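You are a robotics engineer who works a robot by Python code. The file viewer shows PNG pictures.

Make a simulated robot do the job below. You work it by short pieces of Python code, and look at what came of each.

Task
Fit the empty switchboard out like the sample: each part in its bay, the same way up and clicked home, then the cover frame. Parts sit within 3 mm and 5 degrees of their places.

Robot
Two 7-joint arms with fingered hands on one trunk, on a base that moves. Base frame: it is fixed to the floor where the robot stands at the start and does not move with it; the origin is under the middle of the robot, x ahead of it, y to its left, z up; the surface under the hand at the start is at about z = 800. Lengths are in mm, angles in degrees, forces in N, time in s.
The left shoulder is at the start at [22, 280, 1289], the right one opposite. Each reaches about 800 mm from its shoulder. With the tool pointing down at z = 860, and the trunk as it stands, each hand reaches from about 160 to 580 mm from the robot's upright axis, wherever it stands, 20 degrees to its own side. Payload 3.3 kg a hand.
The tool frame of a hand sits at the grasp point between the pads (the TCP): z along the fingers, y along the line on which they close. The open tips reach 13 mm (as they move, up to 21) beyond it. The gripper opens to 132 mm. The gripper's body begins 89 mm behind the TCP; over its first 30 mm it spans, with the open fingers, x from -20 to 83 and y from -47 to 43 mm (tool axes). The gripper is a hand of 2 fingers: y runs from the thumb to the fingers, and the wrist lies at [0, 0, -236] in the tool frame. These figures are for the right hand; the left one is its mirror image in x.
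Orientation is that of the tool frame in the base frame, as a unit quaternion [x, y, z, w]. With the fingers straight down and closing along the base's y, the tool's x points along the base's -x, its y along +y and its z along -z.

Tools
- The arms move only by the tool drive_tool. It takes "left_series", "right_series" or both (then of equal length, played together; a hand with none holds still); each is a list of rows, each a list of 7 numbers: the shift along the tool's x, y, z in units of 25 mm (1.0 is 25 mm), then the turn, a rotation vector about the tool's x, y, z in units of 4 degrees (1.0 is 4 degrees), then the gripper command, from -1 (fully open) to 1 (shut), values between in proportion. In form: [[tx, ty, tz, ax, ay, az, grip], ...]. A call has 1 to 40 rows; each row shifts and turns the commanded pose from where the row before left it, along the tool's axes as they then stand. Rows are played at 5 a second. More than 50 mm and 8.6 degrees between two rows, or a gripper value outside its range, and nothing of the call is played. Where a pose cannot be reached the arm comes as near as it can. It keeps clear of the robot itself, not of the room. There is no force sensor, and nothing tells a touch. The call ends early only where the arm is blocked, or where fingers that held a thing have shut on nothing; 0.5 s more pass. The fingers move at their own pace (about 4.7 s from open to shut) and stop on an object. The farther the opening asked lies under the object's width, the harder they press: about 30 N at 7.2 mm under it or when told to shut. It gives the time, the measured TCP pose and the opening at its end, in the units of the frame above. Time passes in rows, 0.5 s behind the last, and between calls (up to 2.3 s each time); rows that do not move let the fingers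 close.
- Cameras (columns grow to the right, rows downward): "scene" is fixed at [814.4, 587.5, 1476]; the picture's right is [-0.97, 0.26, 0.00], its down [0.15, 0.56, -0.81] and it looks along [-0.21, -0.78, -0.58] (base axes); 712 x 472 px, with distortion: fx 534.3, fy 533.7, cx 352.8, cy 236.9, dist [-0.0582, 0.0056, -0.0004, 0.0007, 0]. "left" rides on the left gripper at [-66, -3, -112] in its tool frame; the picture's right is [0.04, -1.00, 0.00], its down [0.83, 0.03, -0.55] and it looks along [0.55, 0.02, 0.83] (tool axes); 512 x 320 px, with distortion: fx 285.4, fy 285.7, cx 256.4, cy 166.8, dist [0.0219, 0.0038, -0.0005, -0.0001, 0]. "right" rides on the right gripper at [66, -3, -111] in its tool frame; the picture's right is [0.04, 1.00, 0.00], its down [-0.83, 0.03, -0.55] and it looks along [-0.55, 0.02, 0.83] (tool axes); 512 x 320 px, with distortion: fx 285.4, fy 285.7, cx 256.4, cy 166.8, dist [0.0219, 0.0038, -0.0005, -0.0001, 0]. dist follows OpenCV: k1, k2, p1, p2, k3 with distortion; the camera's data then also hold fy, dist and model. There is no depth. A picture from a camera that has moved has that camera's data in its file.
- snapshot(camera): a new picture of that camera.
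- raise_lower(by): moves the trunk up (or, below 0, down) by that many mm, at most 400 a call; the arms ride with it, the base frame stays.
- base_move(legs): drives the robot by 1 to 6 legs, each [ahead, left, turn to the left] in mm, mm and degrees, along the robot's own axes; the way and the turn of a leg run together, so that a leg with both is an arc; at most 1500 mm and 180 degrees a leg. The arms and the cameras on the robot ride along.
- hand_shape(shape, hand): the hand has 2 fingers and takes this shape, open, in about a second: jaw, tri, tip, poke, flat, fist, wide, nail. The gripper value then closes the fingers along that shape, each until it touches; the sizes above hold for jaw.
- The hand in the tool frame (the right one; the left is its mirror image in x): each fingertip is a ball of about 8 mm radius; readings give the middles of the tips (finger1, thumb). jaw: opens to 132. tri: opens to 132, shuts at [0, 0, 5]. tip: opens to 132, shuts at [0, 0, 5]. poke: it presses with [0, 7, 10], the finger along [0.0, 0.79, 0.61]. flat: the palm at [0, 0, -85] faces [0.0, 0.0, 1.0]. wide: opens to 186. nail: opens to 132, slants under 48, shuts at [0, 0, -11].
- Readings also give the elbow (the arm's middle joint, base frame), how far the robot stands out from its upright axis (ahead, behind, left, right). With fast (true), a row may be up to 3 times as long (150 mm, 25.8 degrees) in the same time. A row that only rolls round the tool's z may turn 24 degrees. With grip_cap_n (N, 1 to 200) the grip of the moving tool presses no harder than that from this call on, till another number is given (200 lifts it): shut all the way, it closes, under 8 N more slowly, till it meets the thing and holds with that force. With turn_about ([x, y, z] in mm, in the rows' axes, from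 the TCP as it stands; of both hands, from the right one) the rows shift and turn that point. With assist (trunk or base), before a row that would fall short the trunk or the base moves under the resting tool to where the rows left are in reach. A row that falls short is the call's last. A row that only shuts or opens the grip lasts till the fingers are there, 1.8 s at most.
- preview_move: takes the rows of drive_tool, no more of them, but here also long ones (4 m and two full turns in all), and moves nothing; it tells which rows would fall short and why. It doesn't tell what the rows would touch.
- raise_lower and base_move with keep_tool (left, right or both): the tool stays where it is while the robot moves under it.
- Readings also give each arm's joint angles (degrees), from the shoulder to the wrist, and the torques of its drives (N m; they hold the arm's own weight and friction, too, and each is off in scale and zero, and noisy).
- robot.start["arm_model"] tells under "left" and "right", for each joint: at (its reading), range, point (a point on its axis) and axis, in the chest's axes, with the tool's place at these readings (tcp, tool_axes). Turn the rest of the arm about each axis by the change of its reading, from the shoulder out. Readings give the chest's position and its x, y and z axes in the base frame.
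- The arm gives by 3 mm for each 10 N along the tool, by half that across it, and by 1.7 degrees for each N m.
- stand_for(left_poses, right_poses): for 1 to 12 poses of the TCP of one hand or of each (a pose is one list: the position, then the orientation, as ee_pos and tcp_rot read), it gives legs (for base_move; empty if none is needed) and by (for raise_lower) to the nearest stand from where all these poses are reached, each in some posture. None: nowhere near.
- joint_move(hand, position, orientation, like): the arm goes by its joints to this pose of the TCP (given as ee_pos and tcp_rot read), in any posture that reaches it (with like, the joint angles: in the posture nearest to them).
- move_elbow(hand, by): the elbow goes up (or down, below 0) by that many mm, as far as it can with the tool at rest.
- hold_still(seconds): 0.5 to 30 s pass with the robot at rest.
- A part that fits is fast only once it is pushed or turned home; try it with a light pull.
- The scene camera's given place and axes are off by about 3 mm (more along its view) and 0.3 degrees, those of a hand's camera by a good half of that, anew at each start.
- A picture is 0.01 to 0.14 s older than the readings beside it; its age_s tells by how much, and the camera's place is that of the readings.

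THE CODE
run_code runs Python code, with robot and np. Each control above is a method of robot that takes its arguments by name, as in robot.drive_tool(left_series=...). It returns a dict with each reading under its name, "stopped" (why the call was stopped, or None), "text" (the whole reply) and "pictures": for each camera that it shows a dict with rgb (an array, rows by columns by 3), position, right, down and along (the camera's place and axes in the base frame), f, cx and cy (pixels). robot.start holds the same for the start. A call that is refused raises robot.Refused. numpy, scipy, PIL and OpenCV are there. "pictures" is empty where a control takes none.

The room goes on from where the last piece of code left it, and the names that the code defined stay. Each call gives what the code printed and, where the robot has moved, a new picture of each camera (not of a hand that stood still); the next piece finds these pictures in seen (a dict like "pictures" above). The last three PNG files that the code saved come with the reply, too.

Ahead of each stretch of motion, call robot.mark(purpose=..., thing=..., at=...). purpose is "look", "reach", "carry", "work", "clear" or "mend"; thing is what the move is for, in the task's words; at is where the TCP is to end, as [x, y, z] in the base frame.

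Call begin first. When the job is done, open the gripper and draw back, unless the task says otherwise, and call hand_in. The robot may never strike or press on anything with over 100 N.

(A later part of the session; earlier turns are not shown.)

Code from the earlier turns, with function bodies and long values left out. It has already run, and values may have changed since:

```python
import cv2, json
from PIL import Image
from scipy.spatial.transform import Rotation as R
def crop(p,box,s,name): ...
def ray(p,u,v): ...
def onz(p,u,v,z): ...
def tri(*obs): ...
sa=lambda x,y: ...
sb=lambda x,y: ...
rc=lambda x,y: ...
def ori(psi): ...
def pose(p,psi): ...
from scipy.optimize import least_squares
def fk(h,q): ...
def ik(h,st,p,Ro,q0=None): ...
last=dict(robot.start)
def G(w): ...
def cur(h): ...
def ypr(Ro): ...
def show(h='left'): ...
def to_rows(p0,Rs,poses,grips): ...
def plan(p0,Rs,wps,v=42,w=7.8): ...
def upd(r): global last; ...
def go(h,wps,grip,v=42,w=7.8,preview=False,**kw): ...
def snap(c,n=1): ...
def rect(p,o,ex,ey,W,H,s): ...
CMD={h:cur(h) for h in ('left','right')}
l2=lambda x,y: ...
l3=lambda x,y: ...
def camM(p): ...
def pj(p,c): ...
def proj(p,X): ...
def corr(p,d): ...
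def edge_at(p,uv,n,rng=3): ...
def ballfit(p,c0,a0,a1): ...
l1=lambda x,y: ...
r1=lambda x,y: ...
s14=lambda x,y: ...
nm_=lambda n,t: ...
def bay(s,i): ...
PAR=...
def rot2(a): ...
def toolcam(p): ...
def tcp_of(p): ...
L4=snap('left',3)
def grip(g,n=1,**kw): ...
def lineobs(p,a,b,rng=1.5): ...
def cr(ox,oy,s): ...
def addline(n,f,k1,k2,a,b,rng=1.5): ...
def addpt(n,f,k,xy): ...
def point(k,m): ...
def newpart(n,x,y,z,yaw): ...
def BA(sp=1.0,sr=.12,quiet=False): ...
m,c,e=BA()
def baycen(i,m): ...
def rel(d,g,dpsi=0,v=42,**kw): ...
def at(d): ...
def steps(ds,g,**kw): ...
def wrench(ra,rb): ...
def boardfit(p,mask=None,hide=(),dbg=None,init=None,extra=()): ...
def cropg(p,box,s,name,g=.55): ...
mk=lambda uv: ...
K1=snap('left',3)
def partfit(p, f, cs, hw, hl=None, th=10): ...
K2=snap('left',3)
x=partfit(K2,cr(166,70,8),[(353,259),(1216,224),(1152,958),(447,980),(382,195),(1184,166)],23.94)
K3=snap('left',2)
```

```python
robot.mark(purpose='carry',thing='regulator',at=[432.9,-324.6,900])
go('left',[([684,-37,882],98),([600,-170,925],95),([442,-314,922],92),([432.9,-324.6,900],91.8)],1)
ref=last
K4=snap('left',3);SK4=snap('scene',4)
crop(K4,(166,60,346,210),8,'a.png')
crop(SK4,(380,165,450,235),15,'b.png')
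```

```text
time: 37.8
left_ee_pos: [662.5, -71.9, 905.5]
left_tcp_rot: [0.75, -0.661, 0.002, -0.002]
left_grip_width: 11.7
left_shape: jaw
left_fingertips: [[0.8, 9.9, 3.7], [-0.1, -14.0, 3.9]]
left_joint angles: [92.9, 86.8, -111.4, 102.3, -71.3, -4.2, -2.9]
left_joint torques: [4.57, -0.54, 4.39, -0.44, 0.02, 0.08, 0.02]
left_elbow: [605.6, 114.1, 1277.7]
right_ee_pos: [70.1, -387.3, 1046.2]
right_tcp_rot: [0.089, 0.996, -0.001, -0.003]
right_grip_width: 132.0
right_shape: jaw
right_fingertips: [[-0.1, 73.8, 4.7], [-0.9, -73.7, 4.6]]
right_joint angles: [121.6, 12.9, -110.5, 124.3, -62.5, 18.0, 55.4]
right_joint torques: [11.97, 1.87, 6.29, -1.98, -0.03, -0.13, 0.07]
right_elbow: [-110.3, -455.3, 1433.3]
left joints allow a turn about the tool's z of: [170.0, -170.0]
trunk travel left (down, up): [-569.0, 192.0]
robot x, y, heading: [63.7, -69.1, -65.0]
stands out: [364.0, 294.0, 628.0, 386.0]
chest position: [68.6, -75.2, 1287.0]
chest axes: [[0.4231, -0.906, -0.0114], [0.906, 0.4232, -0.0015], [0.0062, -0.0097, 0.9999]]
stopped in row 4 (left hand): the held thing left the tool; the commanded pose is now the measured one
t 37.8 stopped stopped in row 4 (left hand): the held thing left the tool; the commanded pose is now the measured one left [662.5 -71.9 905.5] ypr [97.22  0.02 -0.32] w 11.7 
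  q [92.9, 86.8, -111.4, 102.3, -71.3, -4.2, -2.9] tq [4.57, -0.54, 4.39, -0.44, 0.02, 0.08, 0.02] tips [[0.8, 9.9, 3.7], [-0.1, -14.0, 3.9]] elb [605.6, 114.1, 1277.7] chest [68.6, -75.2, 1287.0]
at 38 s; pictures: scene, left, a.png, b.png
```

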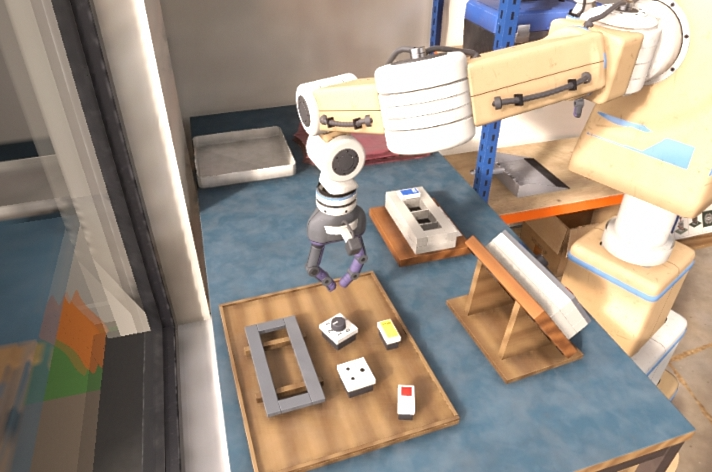

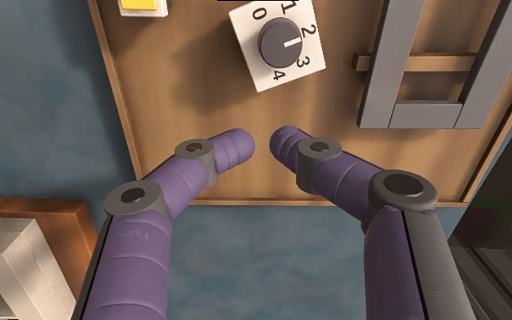

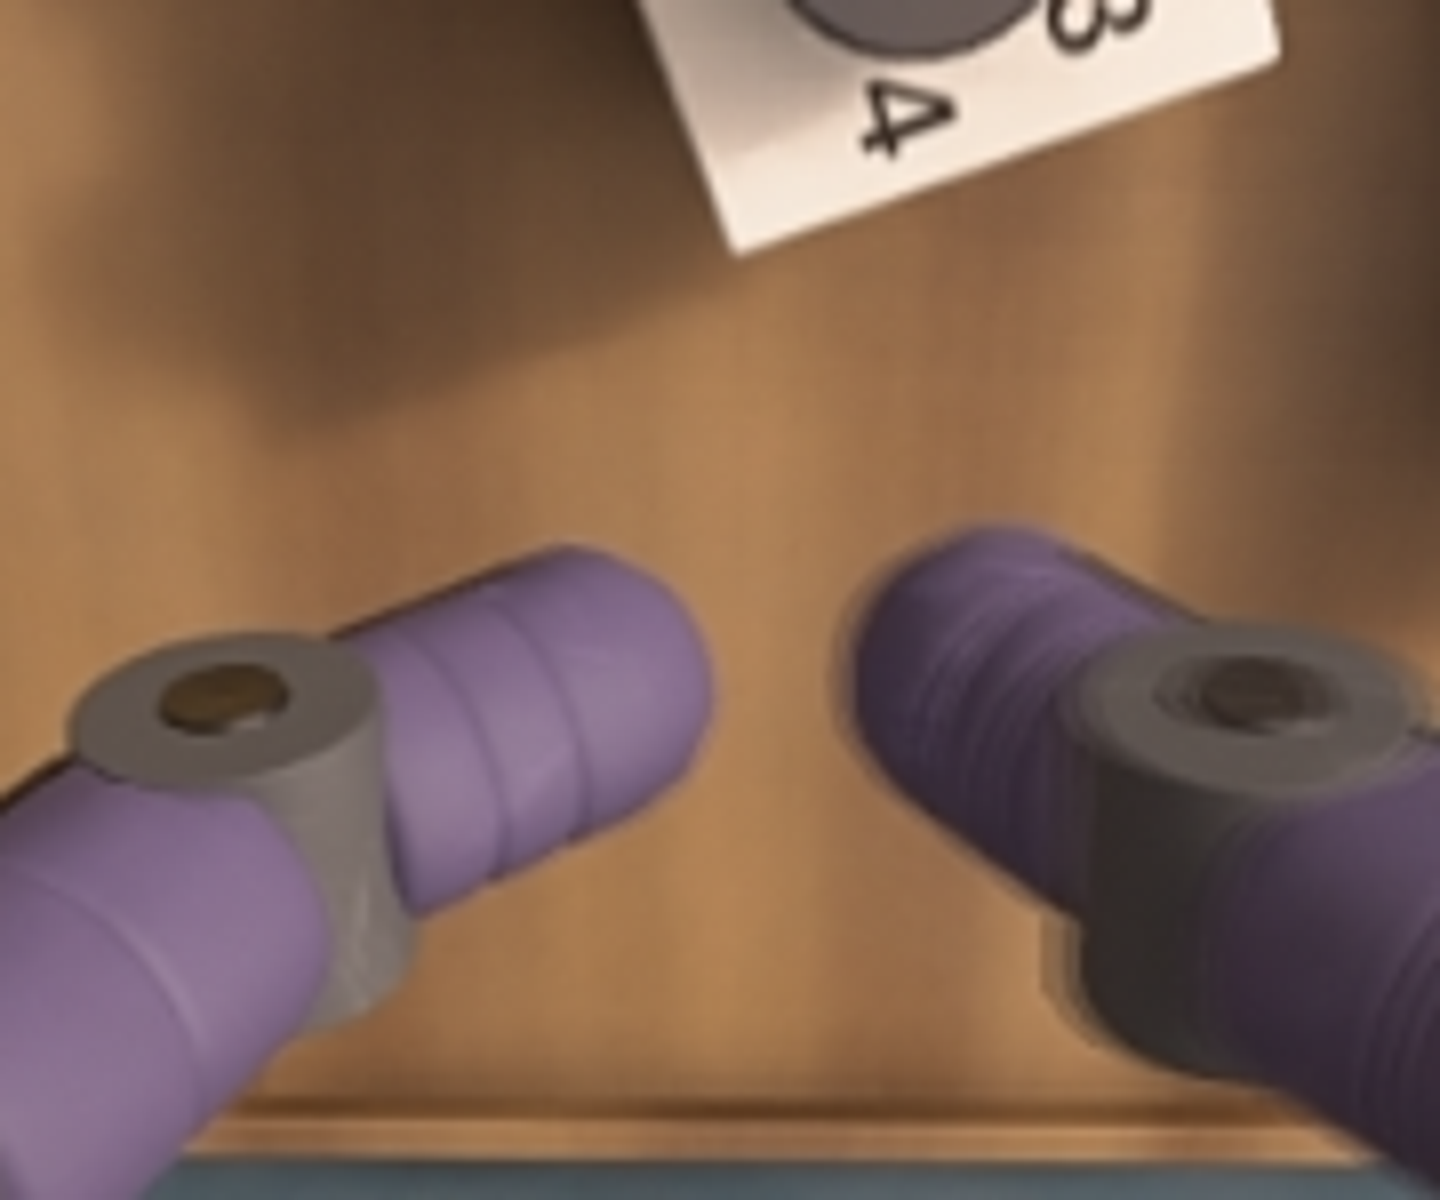

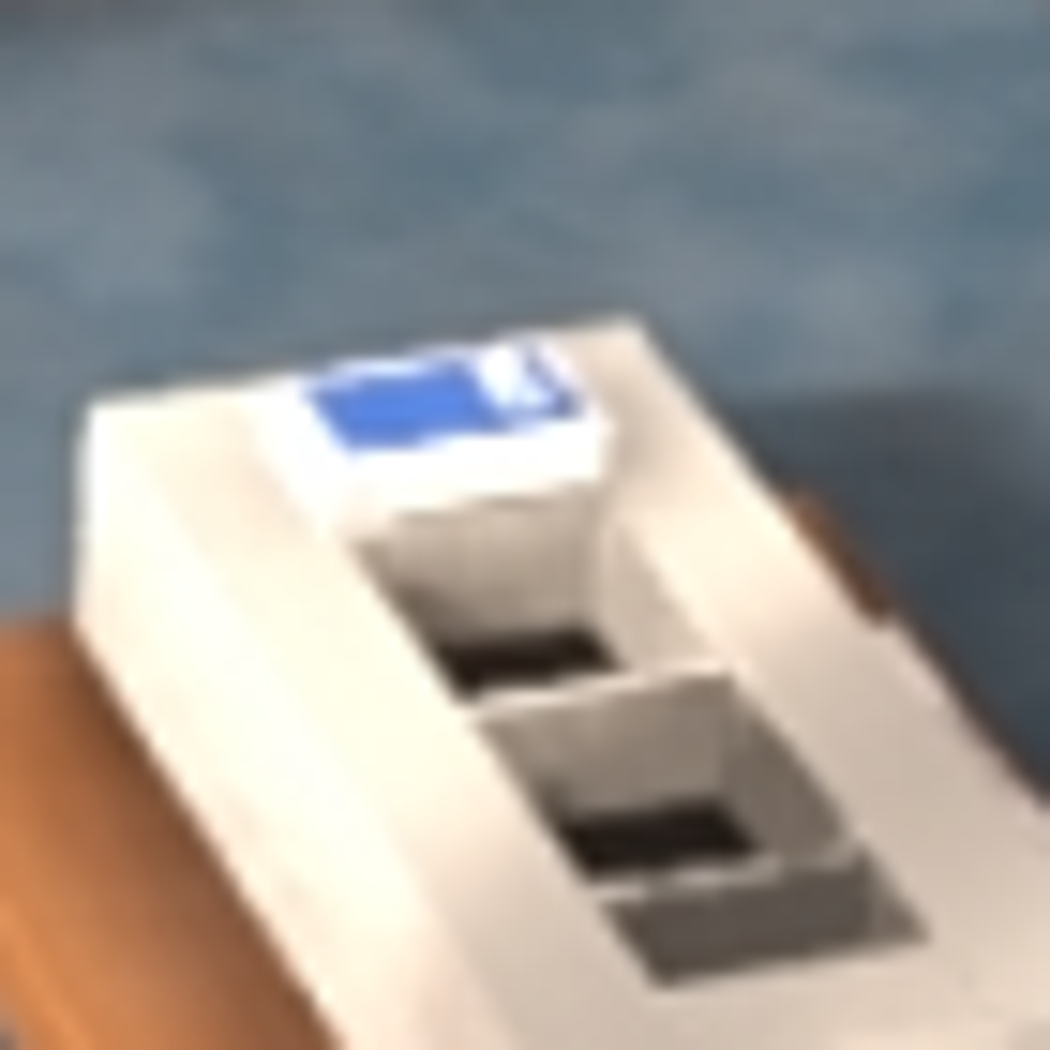

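```python
K5=snap('left',2);q=corr(K5,c['l'])
A=onz(q,257.6,91.8,836.3);B=onz(q,325.9,67.4,836.3);C=onz(q,228.5,10.5,836.3)
cen=(B+C)/2;up=np.degrees(np.arctan2(*(B-A)[[1,0]]));print(A,B,C,cen,up,np.degrees(np.arctan2(*(C-A)[[1,0]]))-90,np.linalg.norm(B-A),np.linalg.norm(C-A),tcp_of(q)[0],CMD['left'][0])
tg=cen-tcp_of(q)[0]+CMD['left'][0];tg[2]=872;print(tg)
robot.mark(purpose='mend',thing='regulator',at=list(map(float,tg)))
go('left',[(tg,up+90)],G(60),v=15)
K6=snap('left',3)
crop(K6,(166,50,346,190),8,'a.png')
```

```text
[662.99 -67.42 836.3 ] [703.29 -48.9  836.3 ] [643.12 -23.47 836.3 ] [673.2  -36.18 836.3 ] 24.688569599821538 24.33595100546725 44.349800434668886 48.2367410570572 [664.63 -70.77 904.76] [662.5 -71.9 905.5]
[671.07 -37.32 872.  ]
t 39.5 stopped None left [672.4 -36.2 873.3] ypr [114.91  -0.22  -0.13] w 59.8 
  q [87.1, 89.8, -114.3, 98.8, -62.7, -4.2, 7.8] tq [4.31, 0.81, 4.32, -0.44, 0.02, 0.01, 0.01] tips [[0.0, 36.9, 5.0], [-0.4, -39.3, 4.5]] elb [601.8, 128.1, 1274.6] chest [67.6, -74.6, 1287.9]
at 39 s; pictures: scene, left, a.png
```

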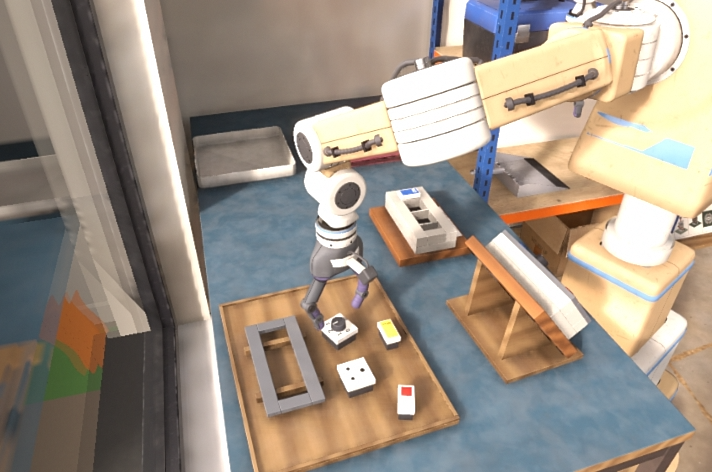

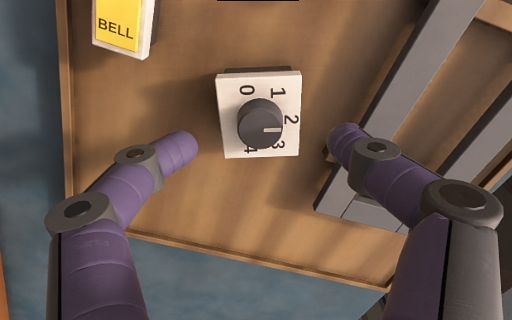

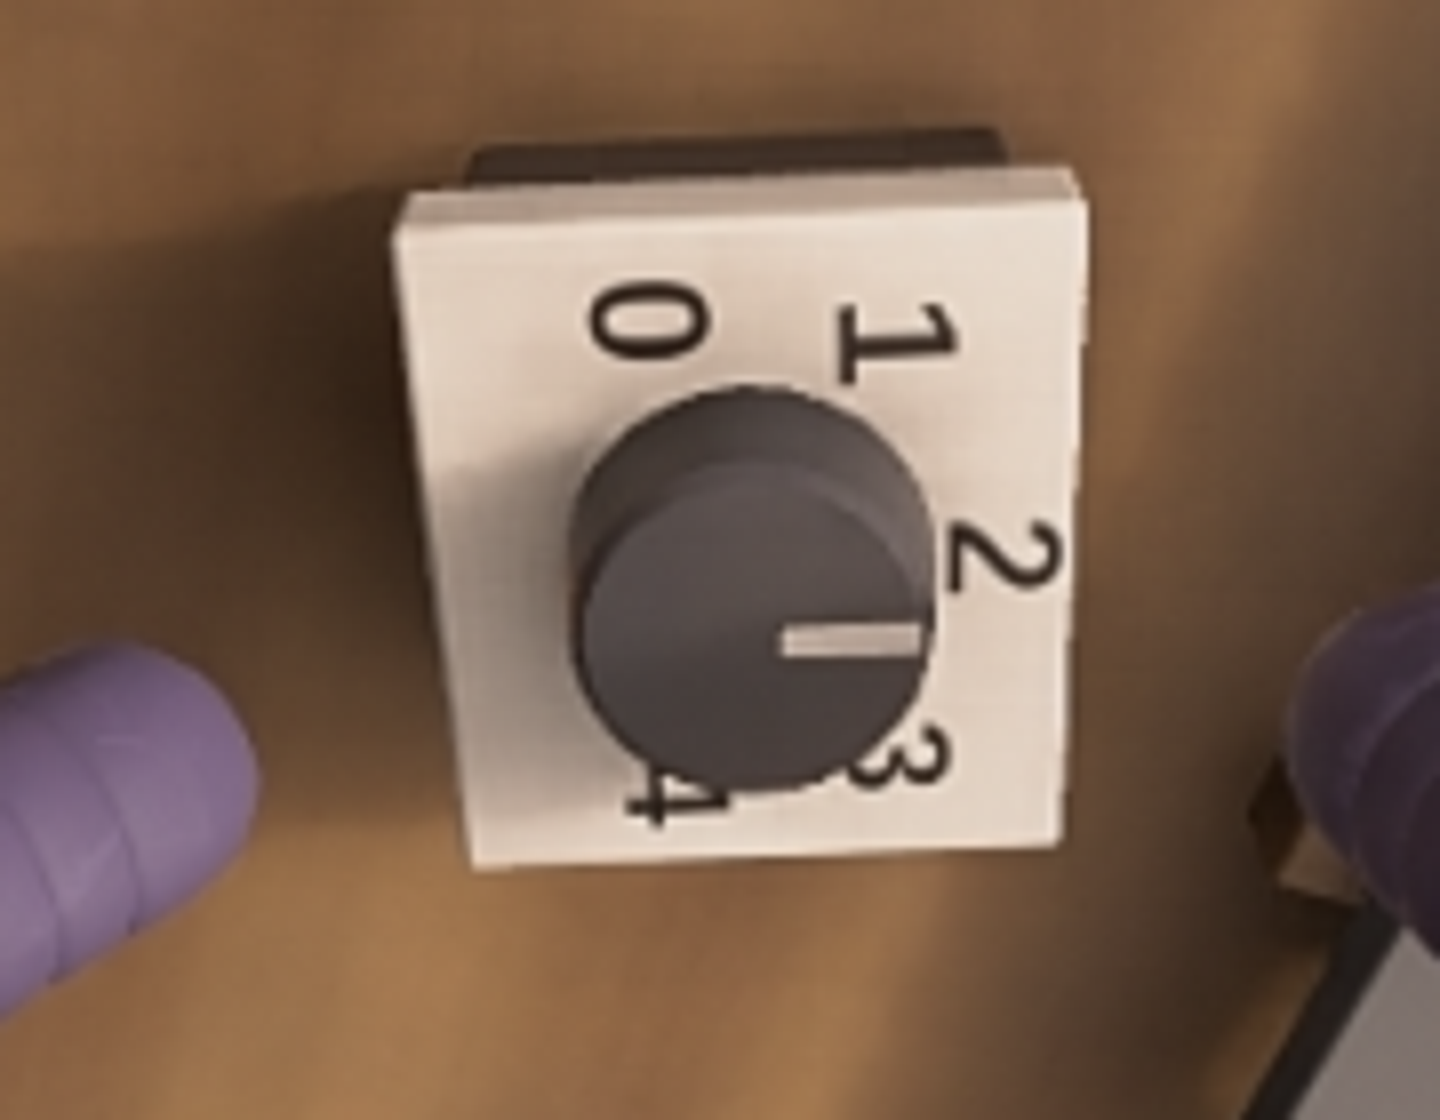

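```python
x=partfit(K6,cr(166,50,8),[(391,234),(1088,202),(1060,846),(472,871),(411,195),(1070,164)],23.94)
d=x[:3]+[.5,0,.2]
robot.mark(purpose='mend',thing='regulator',at=at(d))
rel(d,G(54),x[3],v=20)
K7=snap('left',3)
crop(K7,(166,70,346,210),8,'a.png')
crop(snap('scene',4),(300,290,380,360),14,'b.png')
```

```text
part top rel. TCP [  0.22  -1.74 -37.13] dpsi 0.18 res [-0.18  0.03  0.21 -0.01  0.07 -0.22 -0.07  0.2 ]
t 40.5 stopped None left [672.4 -39.  834.9] ypr [114.75  -0.22  -0.13] w 53.7 
  q [80.7, 85.0, -117.9, 94.1, -52.6, -3.5, 7.9] tq [4.82, 2.61, 3.85, -0.12, 0.06, -0.01, -0.01] tips [[0.0, 35.0, 5.5], [0.4, -35.1, 3.8]] elb [608.6, 106.9, 1265.8] chest [67.5, -74.5, 1287.9]
at 40 s; pictures: scene, left, a.png, b.png
```

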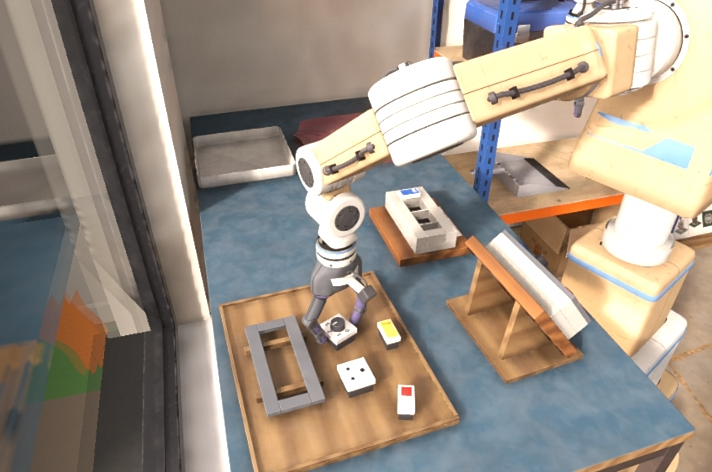

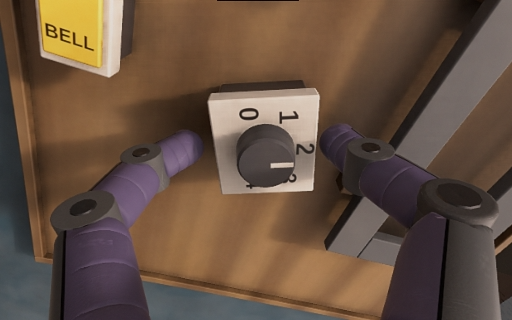

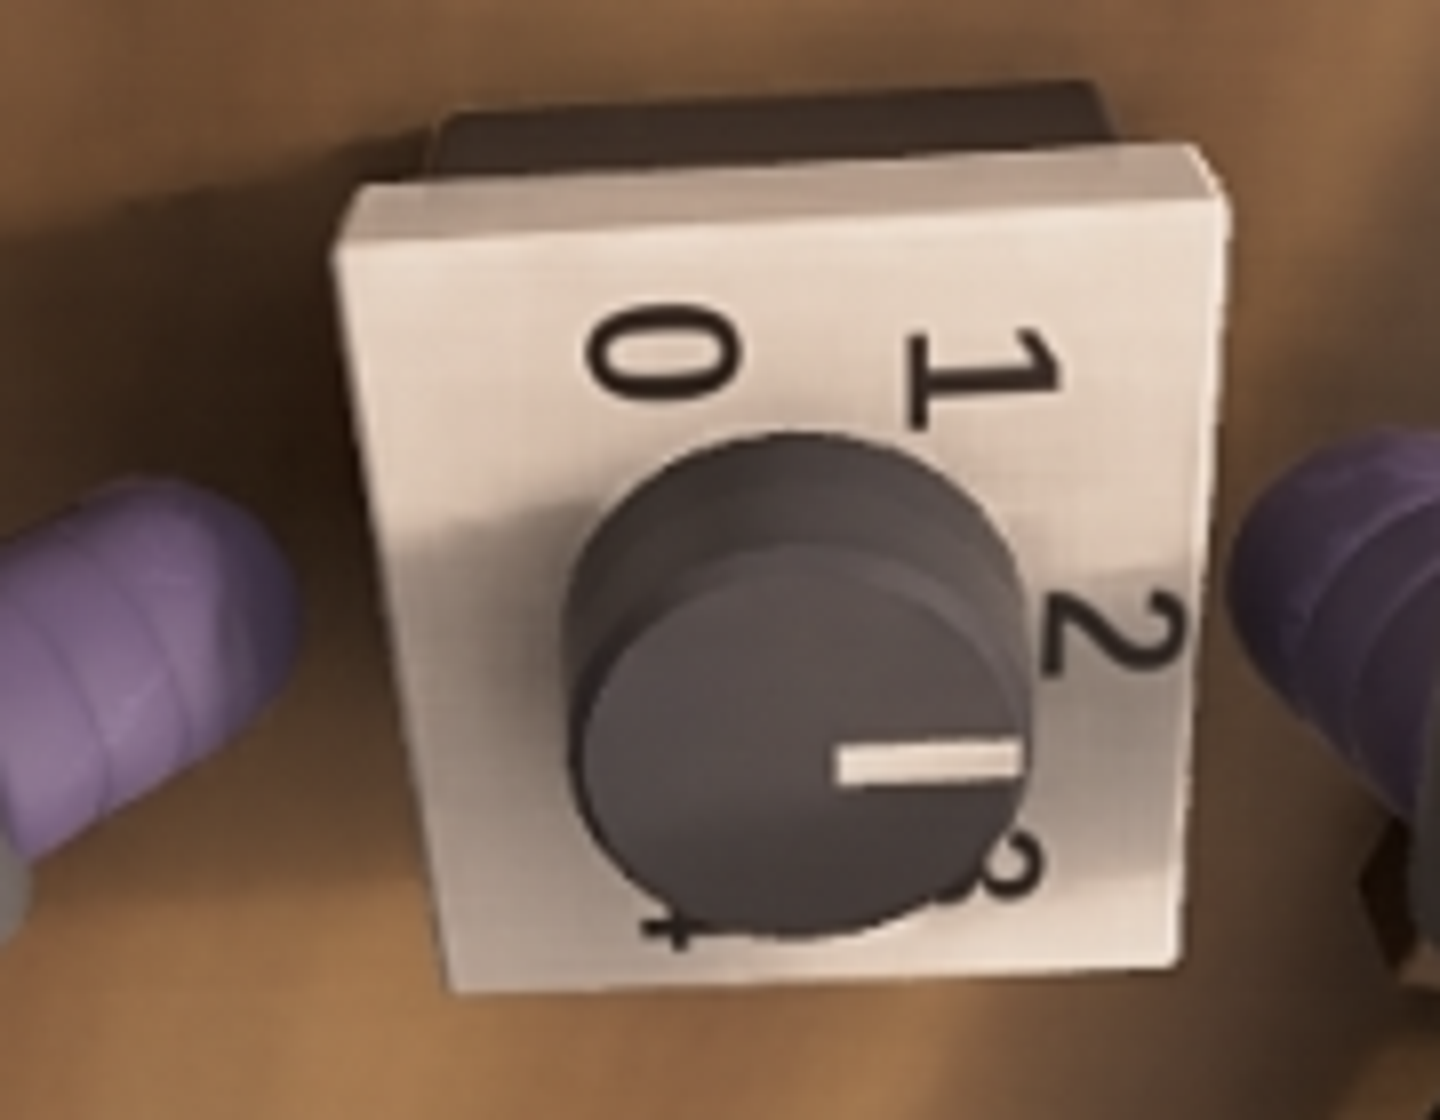

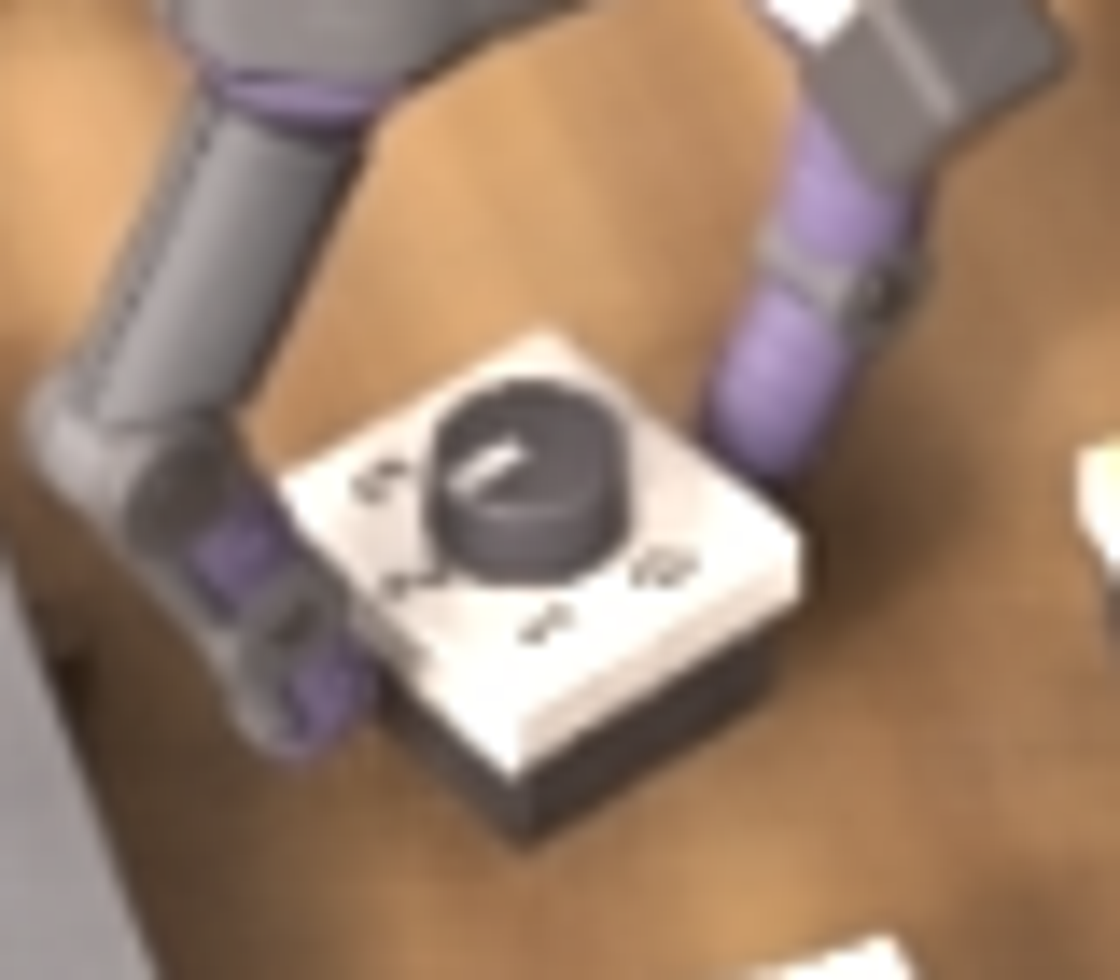

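```python
x=partfit(K7,cr(166,70,8),[(331,251),(1230,204),(1182,966),(450,996),(361,188),(1196,141)],23.94)
assert -1.2<x[2]<1.5
robot.mark(purpose='mend',thing='regulator',at=at([x[0],x[1],0]))
steps([[x[0],x[1],0],[0,0,0]],[G(50),1],grip_cap_n=16)
K8=snap('left',2)
crop(K8,(166,70,346,210),8,'a.png')
```

```text
part top rel. TCP [1.25 1.24 0.61] dpsi 0.83 res [-0.25  0.1  -0.02  0.26  0.24 -0.38  0.03  0.14]
t 42.4 stopped None left [673.6 -37.1 835.3] ypr [114.65  -0.16  -0.03] w 40.6 
  q [80.6, 85.2, -117.8, 93.6, -52.5, -3.2, 7.2] tq [4.43, 2.4, 3.89, -0.65, 0.02, 0.06, -0.01] tips [[0.2, 26.6, 4.9], [0.7, -28.8, 4.0]] elb [606.3, 107.8, 1268.1] chest [67.7, -74.6, 1287.9]
  cmd [673.04 -37.82 835.07]
at 42 s; pictures: scene, left, a.png
```

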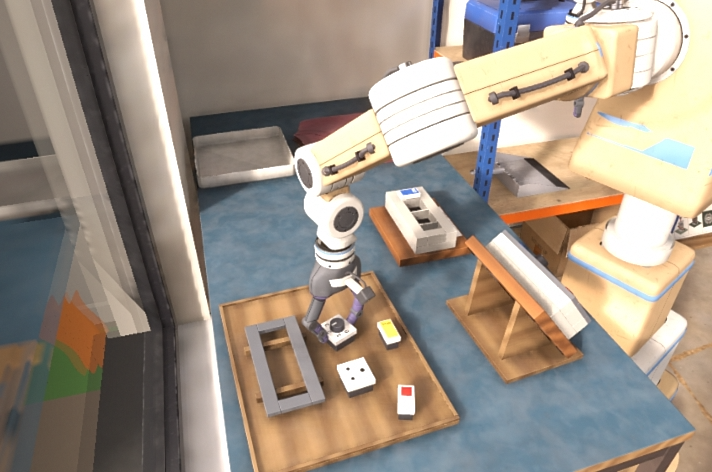

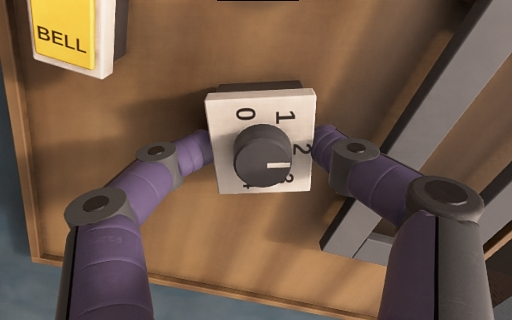

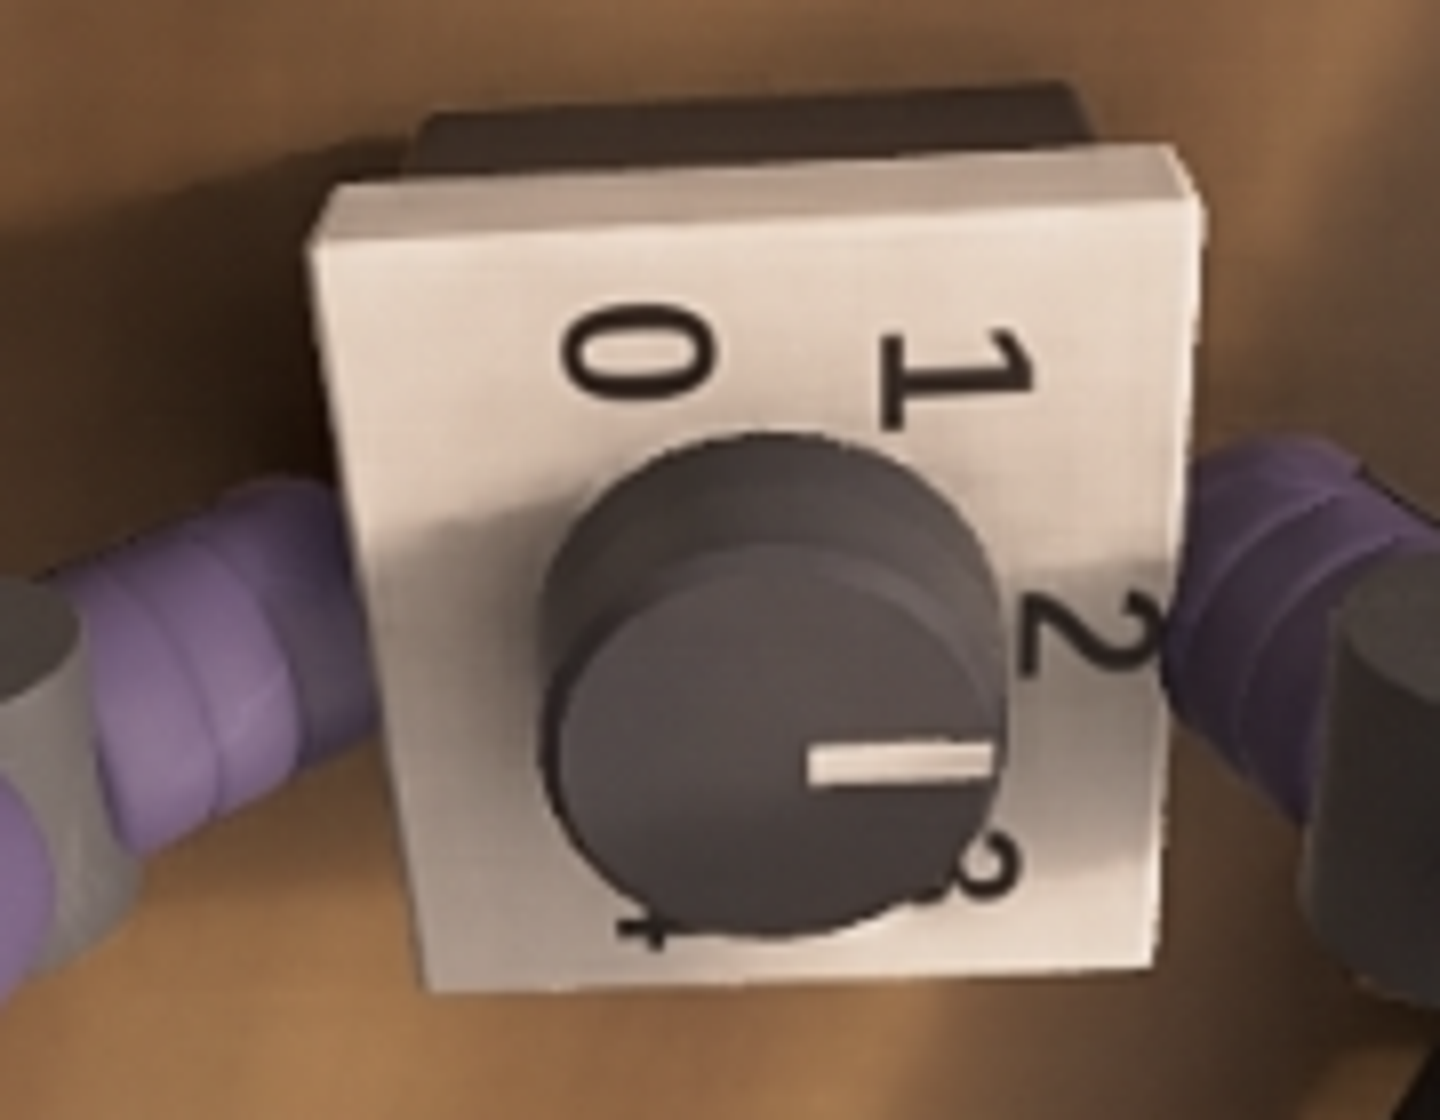

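```python
robot.mark(purpose='carry',thing='regulator',at=[430.2,-325.3,895.5])
go('left',[([671,-40,880],113),([600,-170,925],103),([440,-314,920],92),([430.2,-325.3,895.5],91.0)],1,v=36)
ref=last
K9=snap('left',3);SK9=snap('scene',4)
crop(K9,(166,50,346,210),8,'a.png')
crop(SK9,(380,165,450,235),15,'b.png')
```

```text
t 46.1 stopped None left [ 429.9 -324.4  894.2] ypr [91.13  0.24 -0.08] w 40.6 
  q [88.2, 27.7, -108.4, 95.6, -70.6, -4.2, 43.7] tq [13.36, 0.5, 4.61, 0.15, 0.05, -0.01, -0.01] tips [[0.2, 26.6, 4.9], [0.7, -28.8, 4.0]] elb [540.0, -171.6, 1270.3] chest [68.0, -75.6, 1288.7]
at 46 s; pictures: scene, left, a.png, b.png
```

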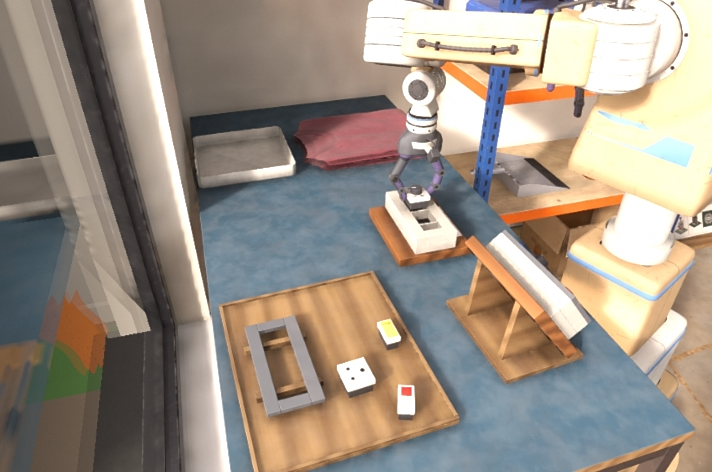

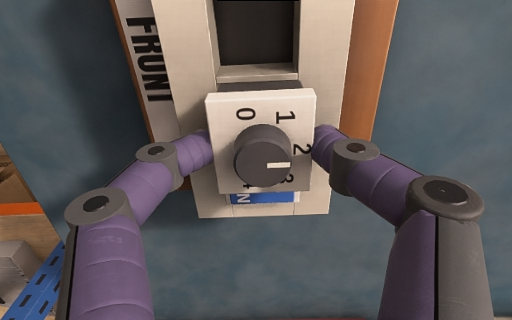

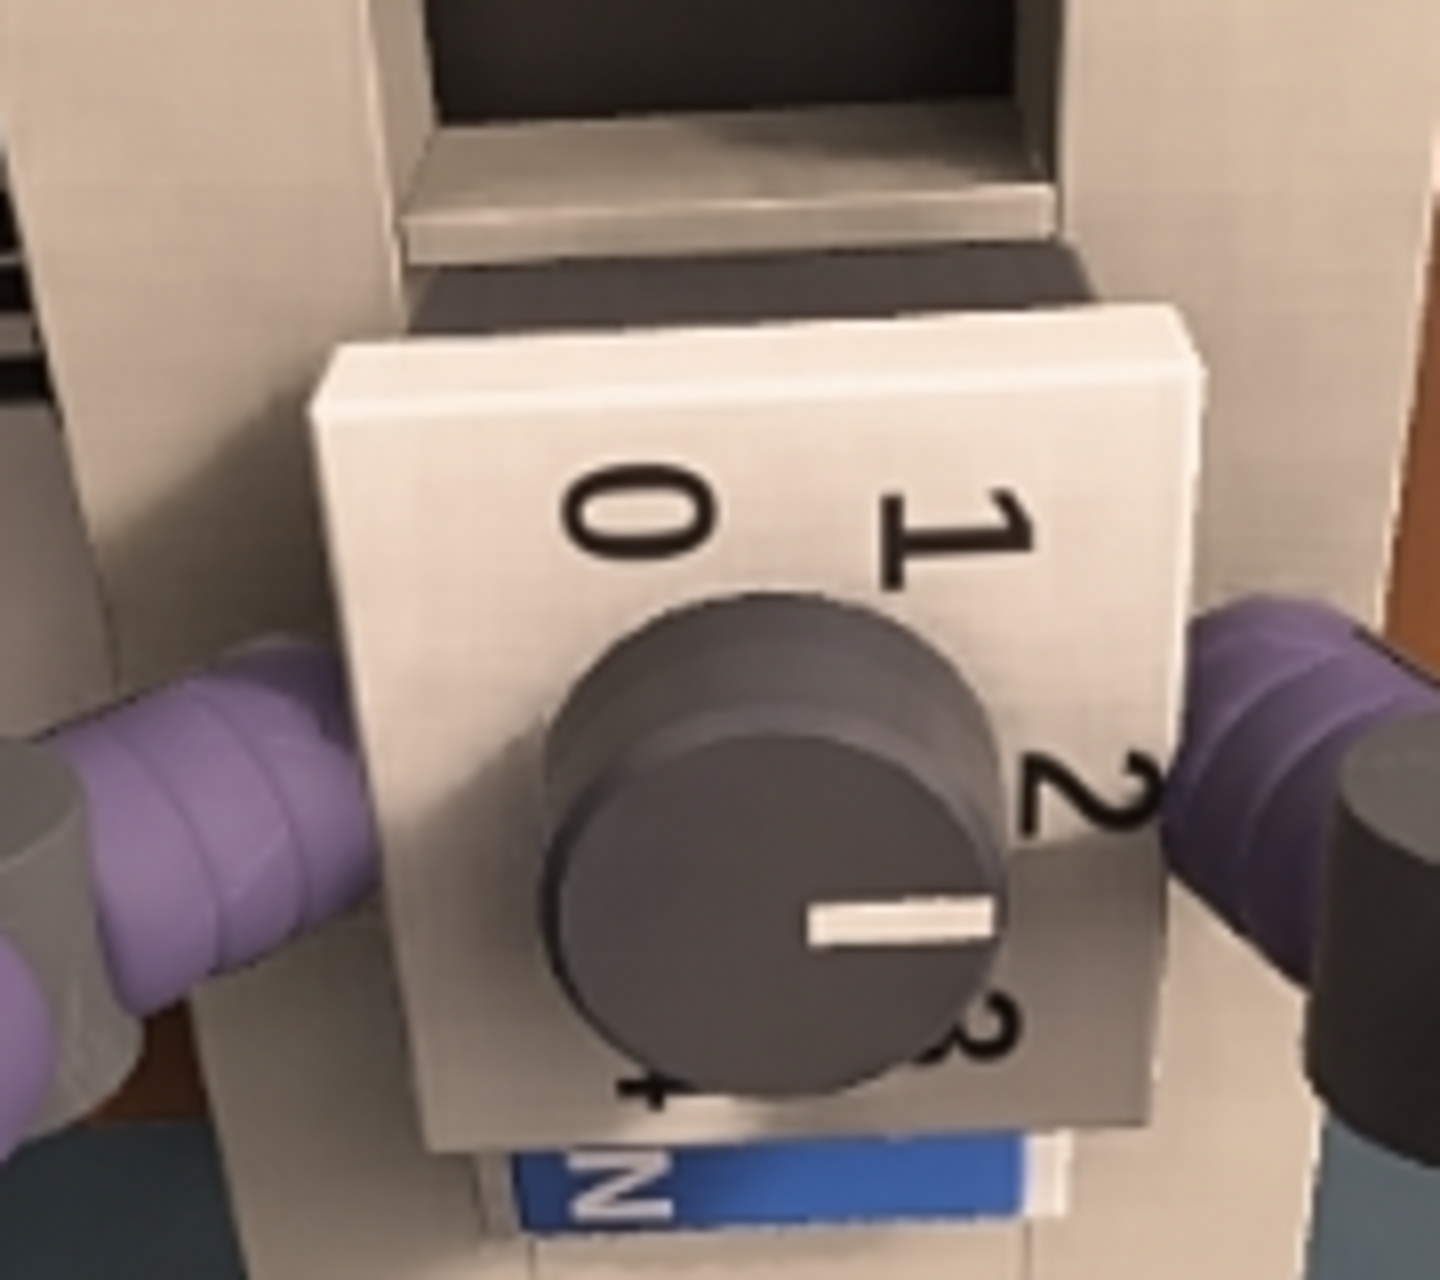

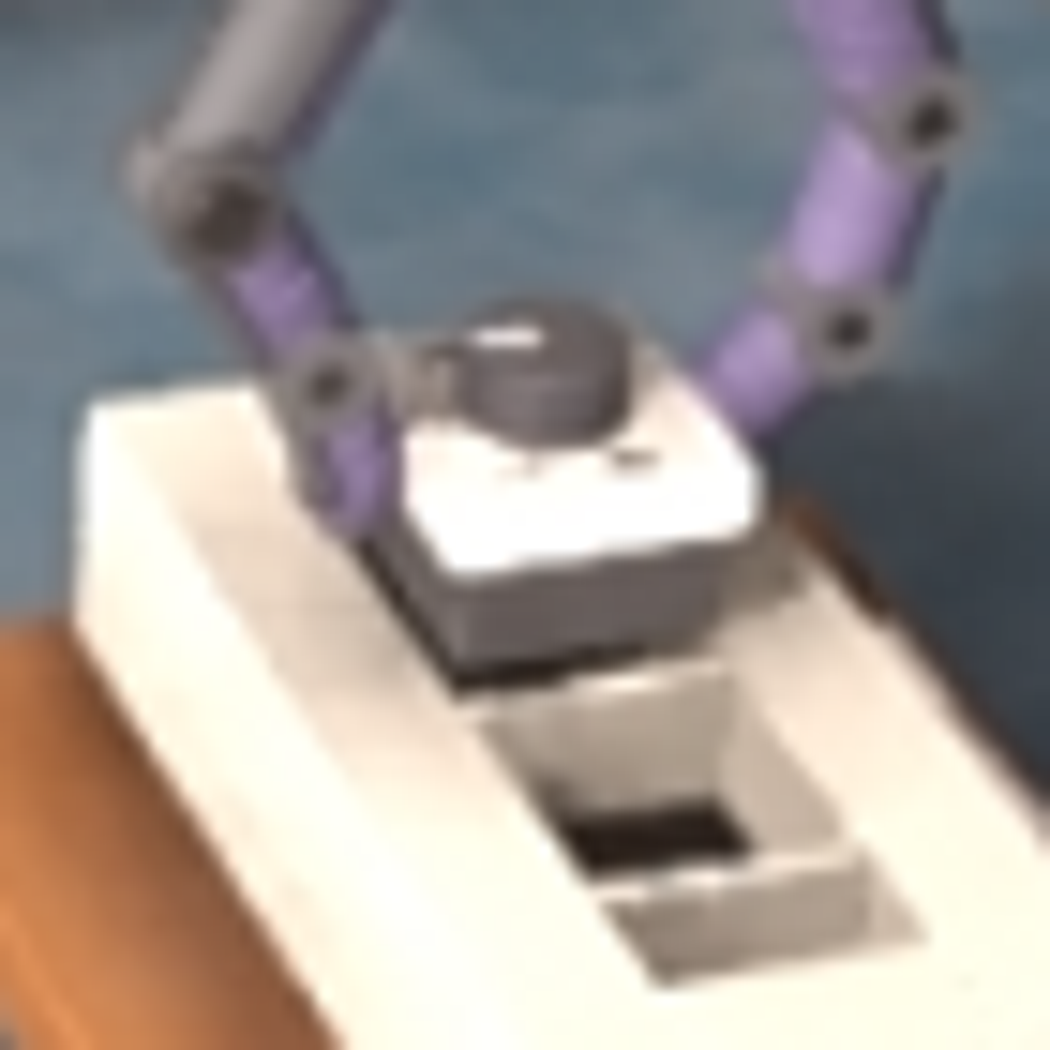

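```python
def boardfit(p,mask=None,hide=(),dbg=None,extra=(),sr=.12):
    m=PAR;segs=[(('box',-1,1),('box',-1,-1)),(('box',1,1),('box',1,-1)),(('box',-1,-1),('box',1,-1)),(('box',-1,1),('box',1,1))]
    for i in range(4):
        if i in hide: continue
        segs+=[(('floor',-1,2*i),('floor',-1,2*i+1)),(('floor',1,2*i),('floor',1,2*i+1)),(bay(1,2*i),bay(1,2*i+1))]
    segs+=list(extra);X=[];D=[]
    for a,b in segs:
        A=point(a,m);B=point(b,m);n=int(np.linalg.norm(B-A)/1.5)
        for t in np.linspace(.05,.95,n): X.append(A+t*(B-A));D.append((B-A)/np.linalg.norm(B-A))
    X=np.array(X);D=np.array(D);d=np.zeros(6)
    rob=lambda r:np.sign(r)*np.sqrt(np.log1p((r/.6)**2))*.6
    for rng in (6,3,1.5,1.5):
        q=corr(p,c['l']+d);uv=proj(q,X);t=proj(q,X+D)-uv;t/=np.linalg.norm(t,axis=1)[:,None];n=np.c_[-t[:,1],t[:,0]]
        ok=(uv[:,0]>4)&(uv[:,0]<507)&(uv[:,1]>4)&(uv[:,1]<315)&((X-q['position'])@q['along']>30)
        if mask is not None: ok&=~mask(uv)
        ee,g=edge_at(p,uv[ok],n[ok],rng);k=g>12;XX=X[ok][k];nn=n[ok][k];ee=ee[k]
        s=least_squares(lambda x:np.r_[rob(((proj(corr(p,c['l']+x),XX)-ee)*nn).sum(1)),x/[2,2,2,sr,sr,sr]],d);d=s.x
    q=corr(p,c['l']+d);a,b=tcp_of(q)
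    print('boardfit n',len(ee),'med',round(np.median(abs(s.fun)),2),'d',d,'tcp',a,ypr(b))
    if dbg:
        im=cv2.resize(p['rgb'],None,fx=3,fy=3,interpolation=cv2.INTER_CUBIC)
        for u in proj(q,XX): cv2.circle(im,(int(u[0]*3+1.5),int(u[1]*3+1.5)),1,(0,255,0),-1)
        Image.fromarray(im).save(dbg)
    return q
mkw=lambda uv:((uv[:,1]>80)&(uv[:,1]<205)&(uv[:,0]>202)&(uv[:,0]<320))|((uv[:,1]>120)&(uv[:,1]<180))
exk=[(('floor',-1,3),('floor',1,3))]
q=boardfit(K9,mkw,hide=(2,3),extra=exk);f=cr(166,50,8)
x=partfit(q,f,[(307,411),(1205,366),(1152,1126),(425,1154),(338,346),(1172,302)],23.94)
print('top',tcp_of(q)[0]+x[:3],'yaw',ypr(tcp_of(q)[1])[0]+x[3]-90,'bay',baycen(2,PAR))
zb=tcp_of(q)[0][2]+x[2]-29.5
print('body near edge',onz(q,*f(432,274),zb),onz(q,*f(1070,241),zb),'bay near edge',point(bay(-1,4),PAR),point(bay(1,4),PAR),onz(q,*f(405,268),PAR['z']),onz(q,*f(1058,238),PAR['z']))
```

```text
boardfit n 248 med 0.12 d [ 0.25 -0.03  0.12 -0.04  0.03  0.01] tcp [ 432.13 -323.43  894.25] [91.03  0.03 -0.08]
part top rel. TCP [0.34 0.54 0.38] dpsi 0.58 res [-0.12  0.13  0.11 -0.09  0.14 -0.12 -0.06  0.08]
top [ 432.47 -322.89  894.63] yaw 1.6172647453267786 bay [ 431.07 -324.6   862.58]
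body near edge [ 412.23 -301.97  865.13] [ 451.39 -300.84  865.13] bay near edge [ 410.26 -302.33  862.58] [ 450.75 -301.33  862.58] [ 410.24 -302.36  862.58] [ 451.   -301.41  862.58]
at 46 s; pictures: none, as the robot has not moved
```

```python
goal=tcp_of(q)[0][:2]+[-1.35,-1.6]
robot.mark(purpose='carry',thing='regulator',at=at([-1.35,-1.6,-10]))
steps([[-1.35,-1.6,-.8]],1)
e_=goal-tcp_of(boardfit(snap('left',2),mkw,hide=(2,3),extra=exk))[0][:2];print('err',e_)
assert abs(e_).max()<1.2
steps([[e_[0],e_[1]+.2,-.7],[0,0,-4],[0,0,-4.5]],1)
K10=snap('left',2);q=boardfit(K10,mkw,hide=(2,3),extra=exk);print('ext force',wrench(ref,last))
crop(K10,(166,50,346,210),8,'a.png')
```

```text
t 46.6 stopped None left [ 429.5 -325.5  892. ] ypr [91.13  0.24 -0.08] w 40.6 
  q [88.1, 27.3, -108.4, 95.2, -70.6, -4.1, 43.7] tq [13.11, -0.48, 4.52, -0.39, -0.05, 0.06, -0.01] tips [[0.2, 26.6, 4.9], [0.7, -28.8, 4.0]] elb [540.0, -167.6, 1268.3] chest [67.9, -75.7, 1288.7]
  cmd [ 428.85 -326.9   894.7 ]
boardfit n 241 med 0.12 d [-0.05  0.54 -1.43 -0.02  0.03  0.04] tcp [ 431.05 -324.73  893.57] [91.04  0.12  0.02]
err [-0.27 -0.3 ]
t 47.5 stopped None left [ 429.6 -326.8  885.2] ypr [91.13  0.24 -0.08] w 40.6 
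  q [87.1, 26.9, -108.7, 94.2, -69.8, -4.8, 43.1] tq [11.65, -0.24, 3.41, 0.38, -0.39, 0.42, 0.05] tips [[0.2, 26.6, 4.9], [0.7, -28.8, 4.0]] elb [538.5, -168.7, 1265.2] chest [67.9, -76.0, 1288.8]
  cmd [ 428.58 -327.    885.5 ]
boardfit n 244 med 0.13 d [-0.14  0.65 -1.5  -0.06  0.05  0.  ] tcp [ 430.34 -325.83  886.06] [91.    0.1   0.01]
ext force [ 0.39 -2.14  2.65]
at 48 s; pictures: scene, left, a.png
```

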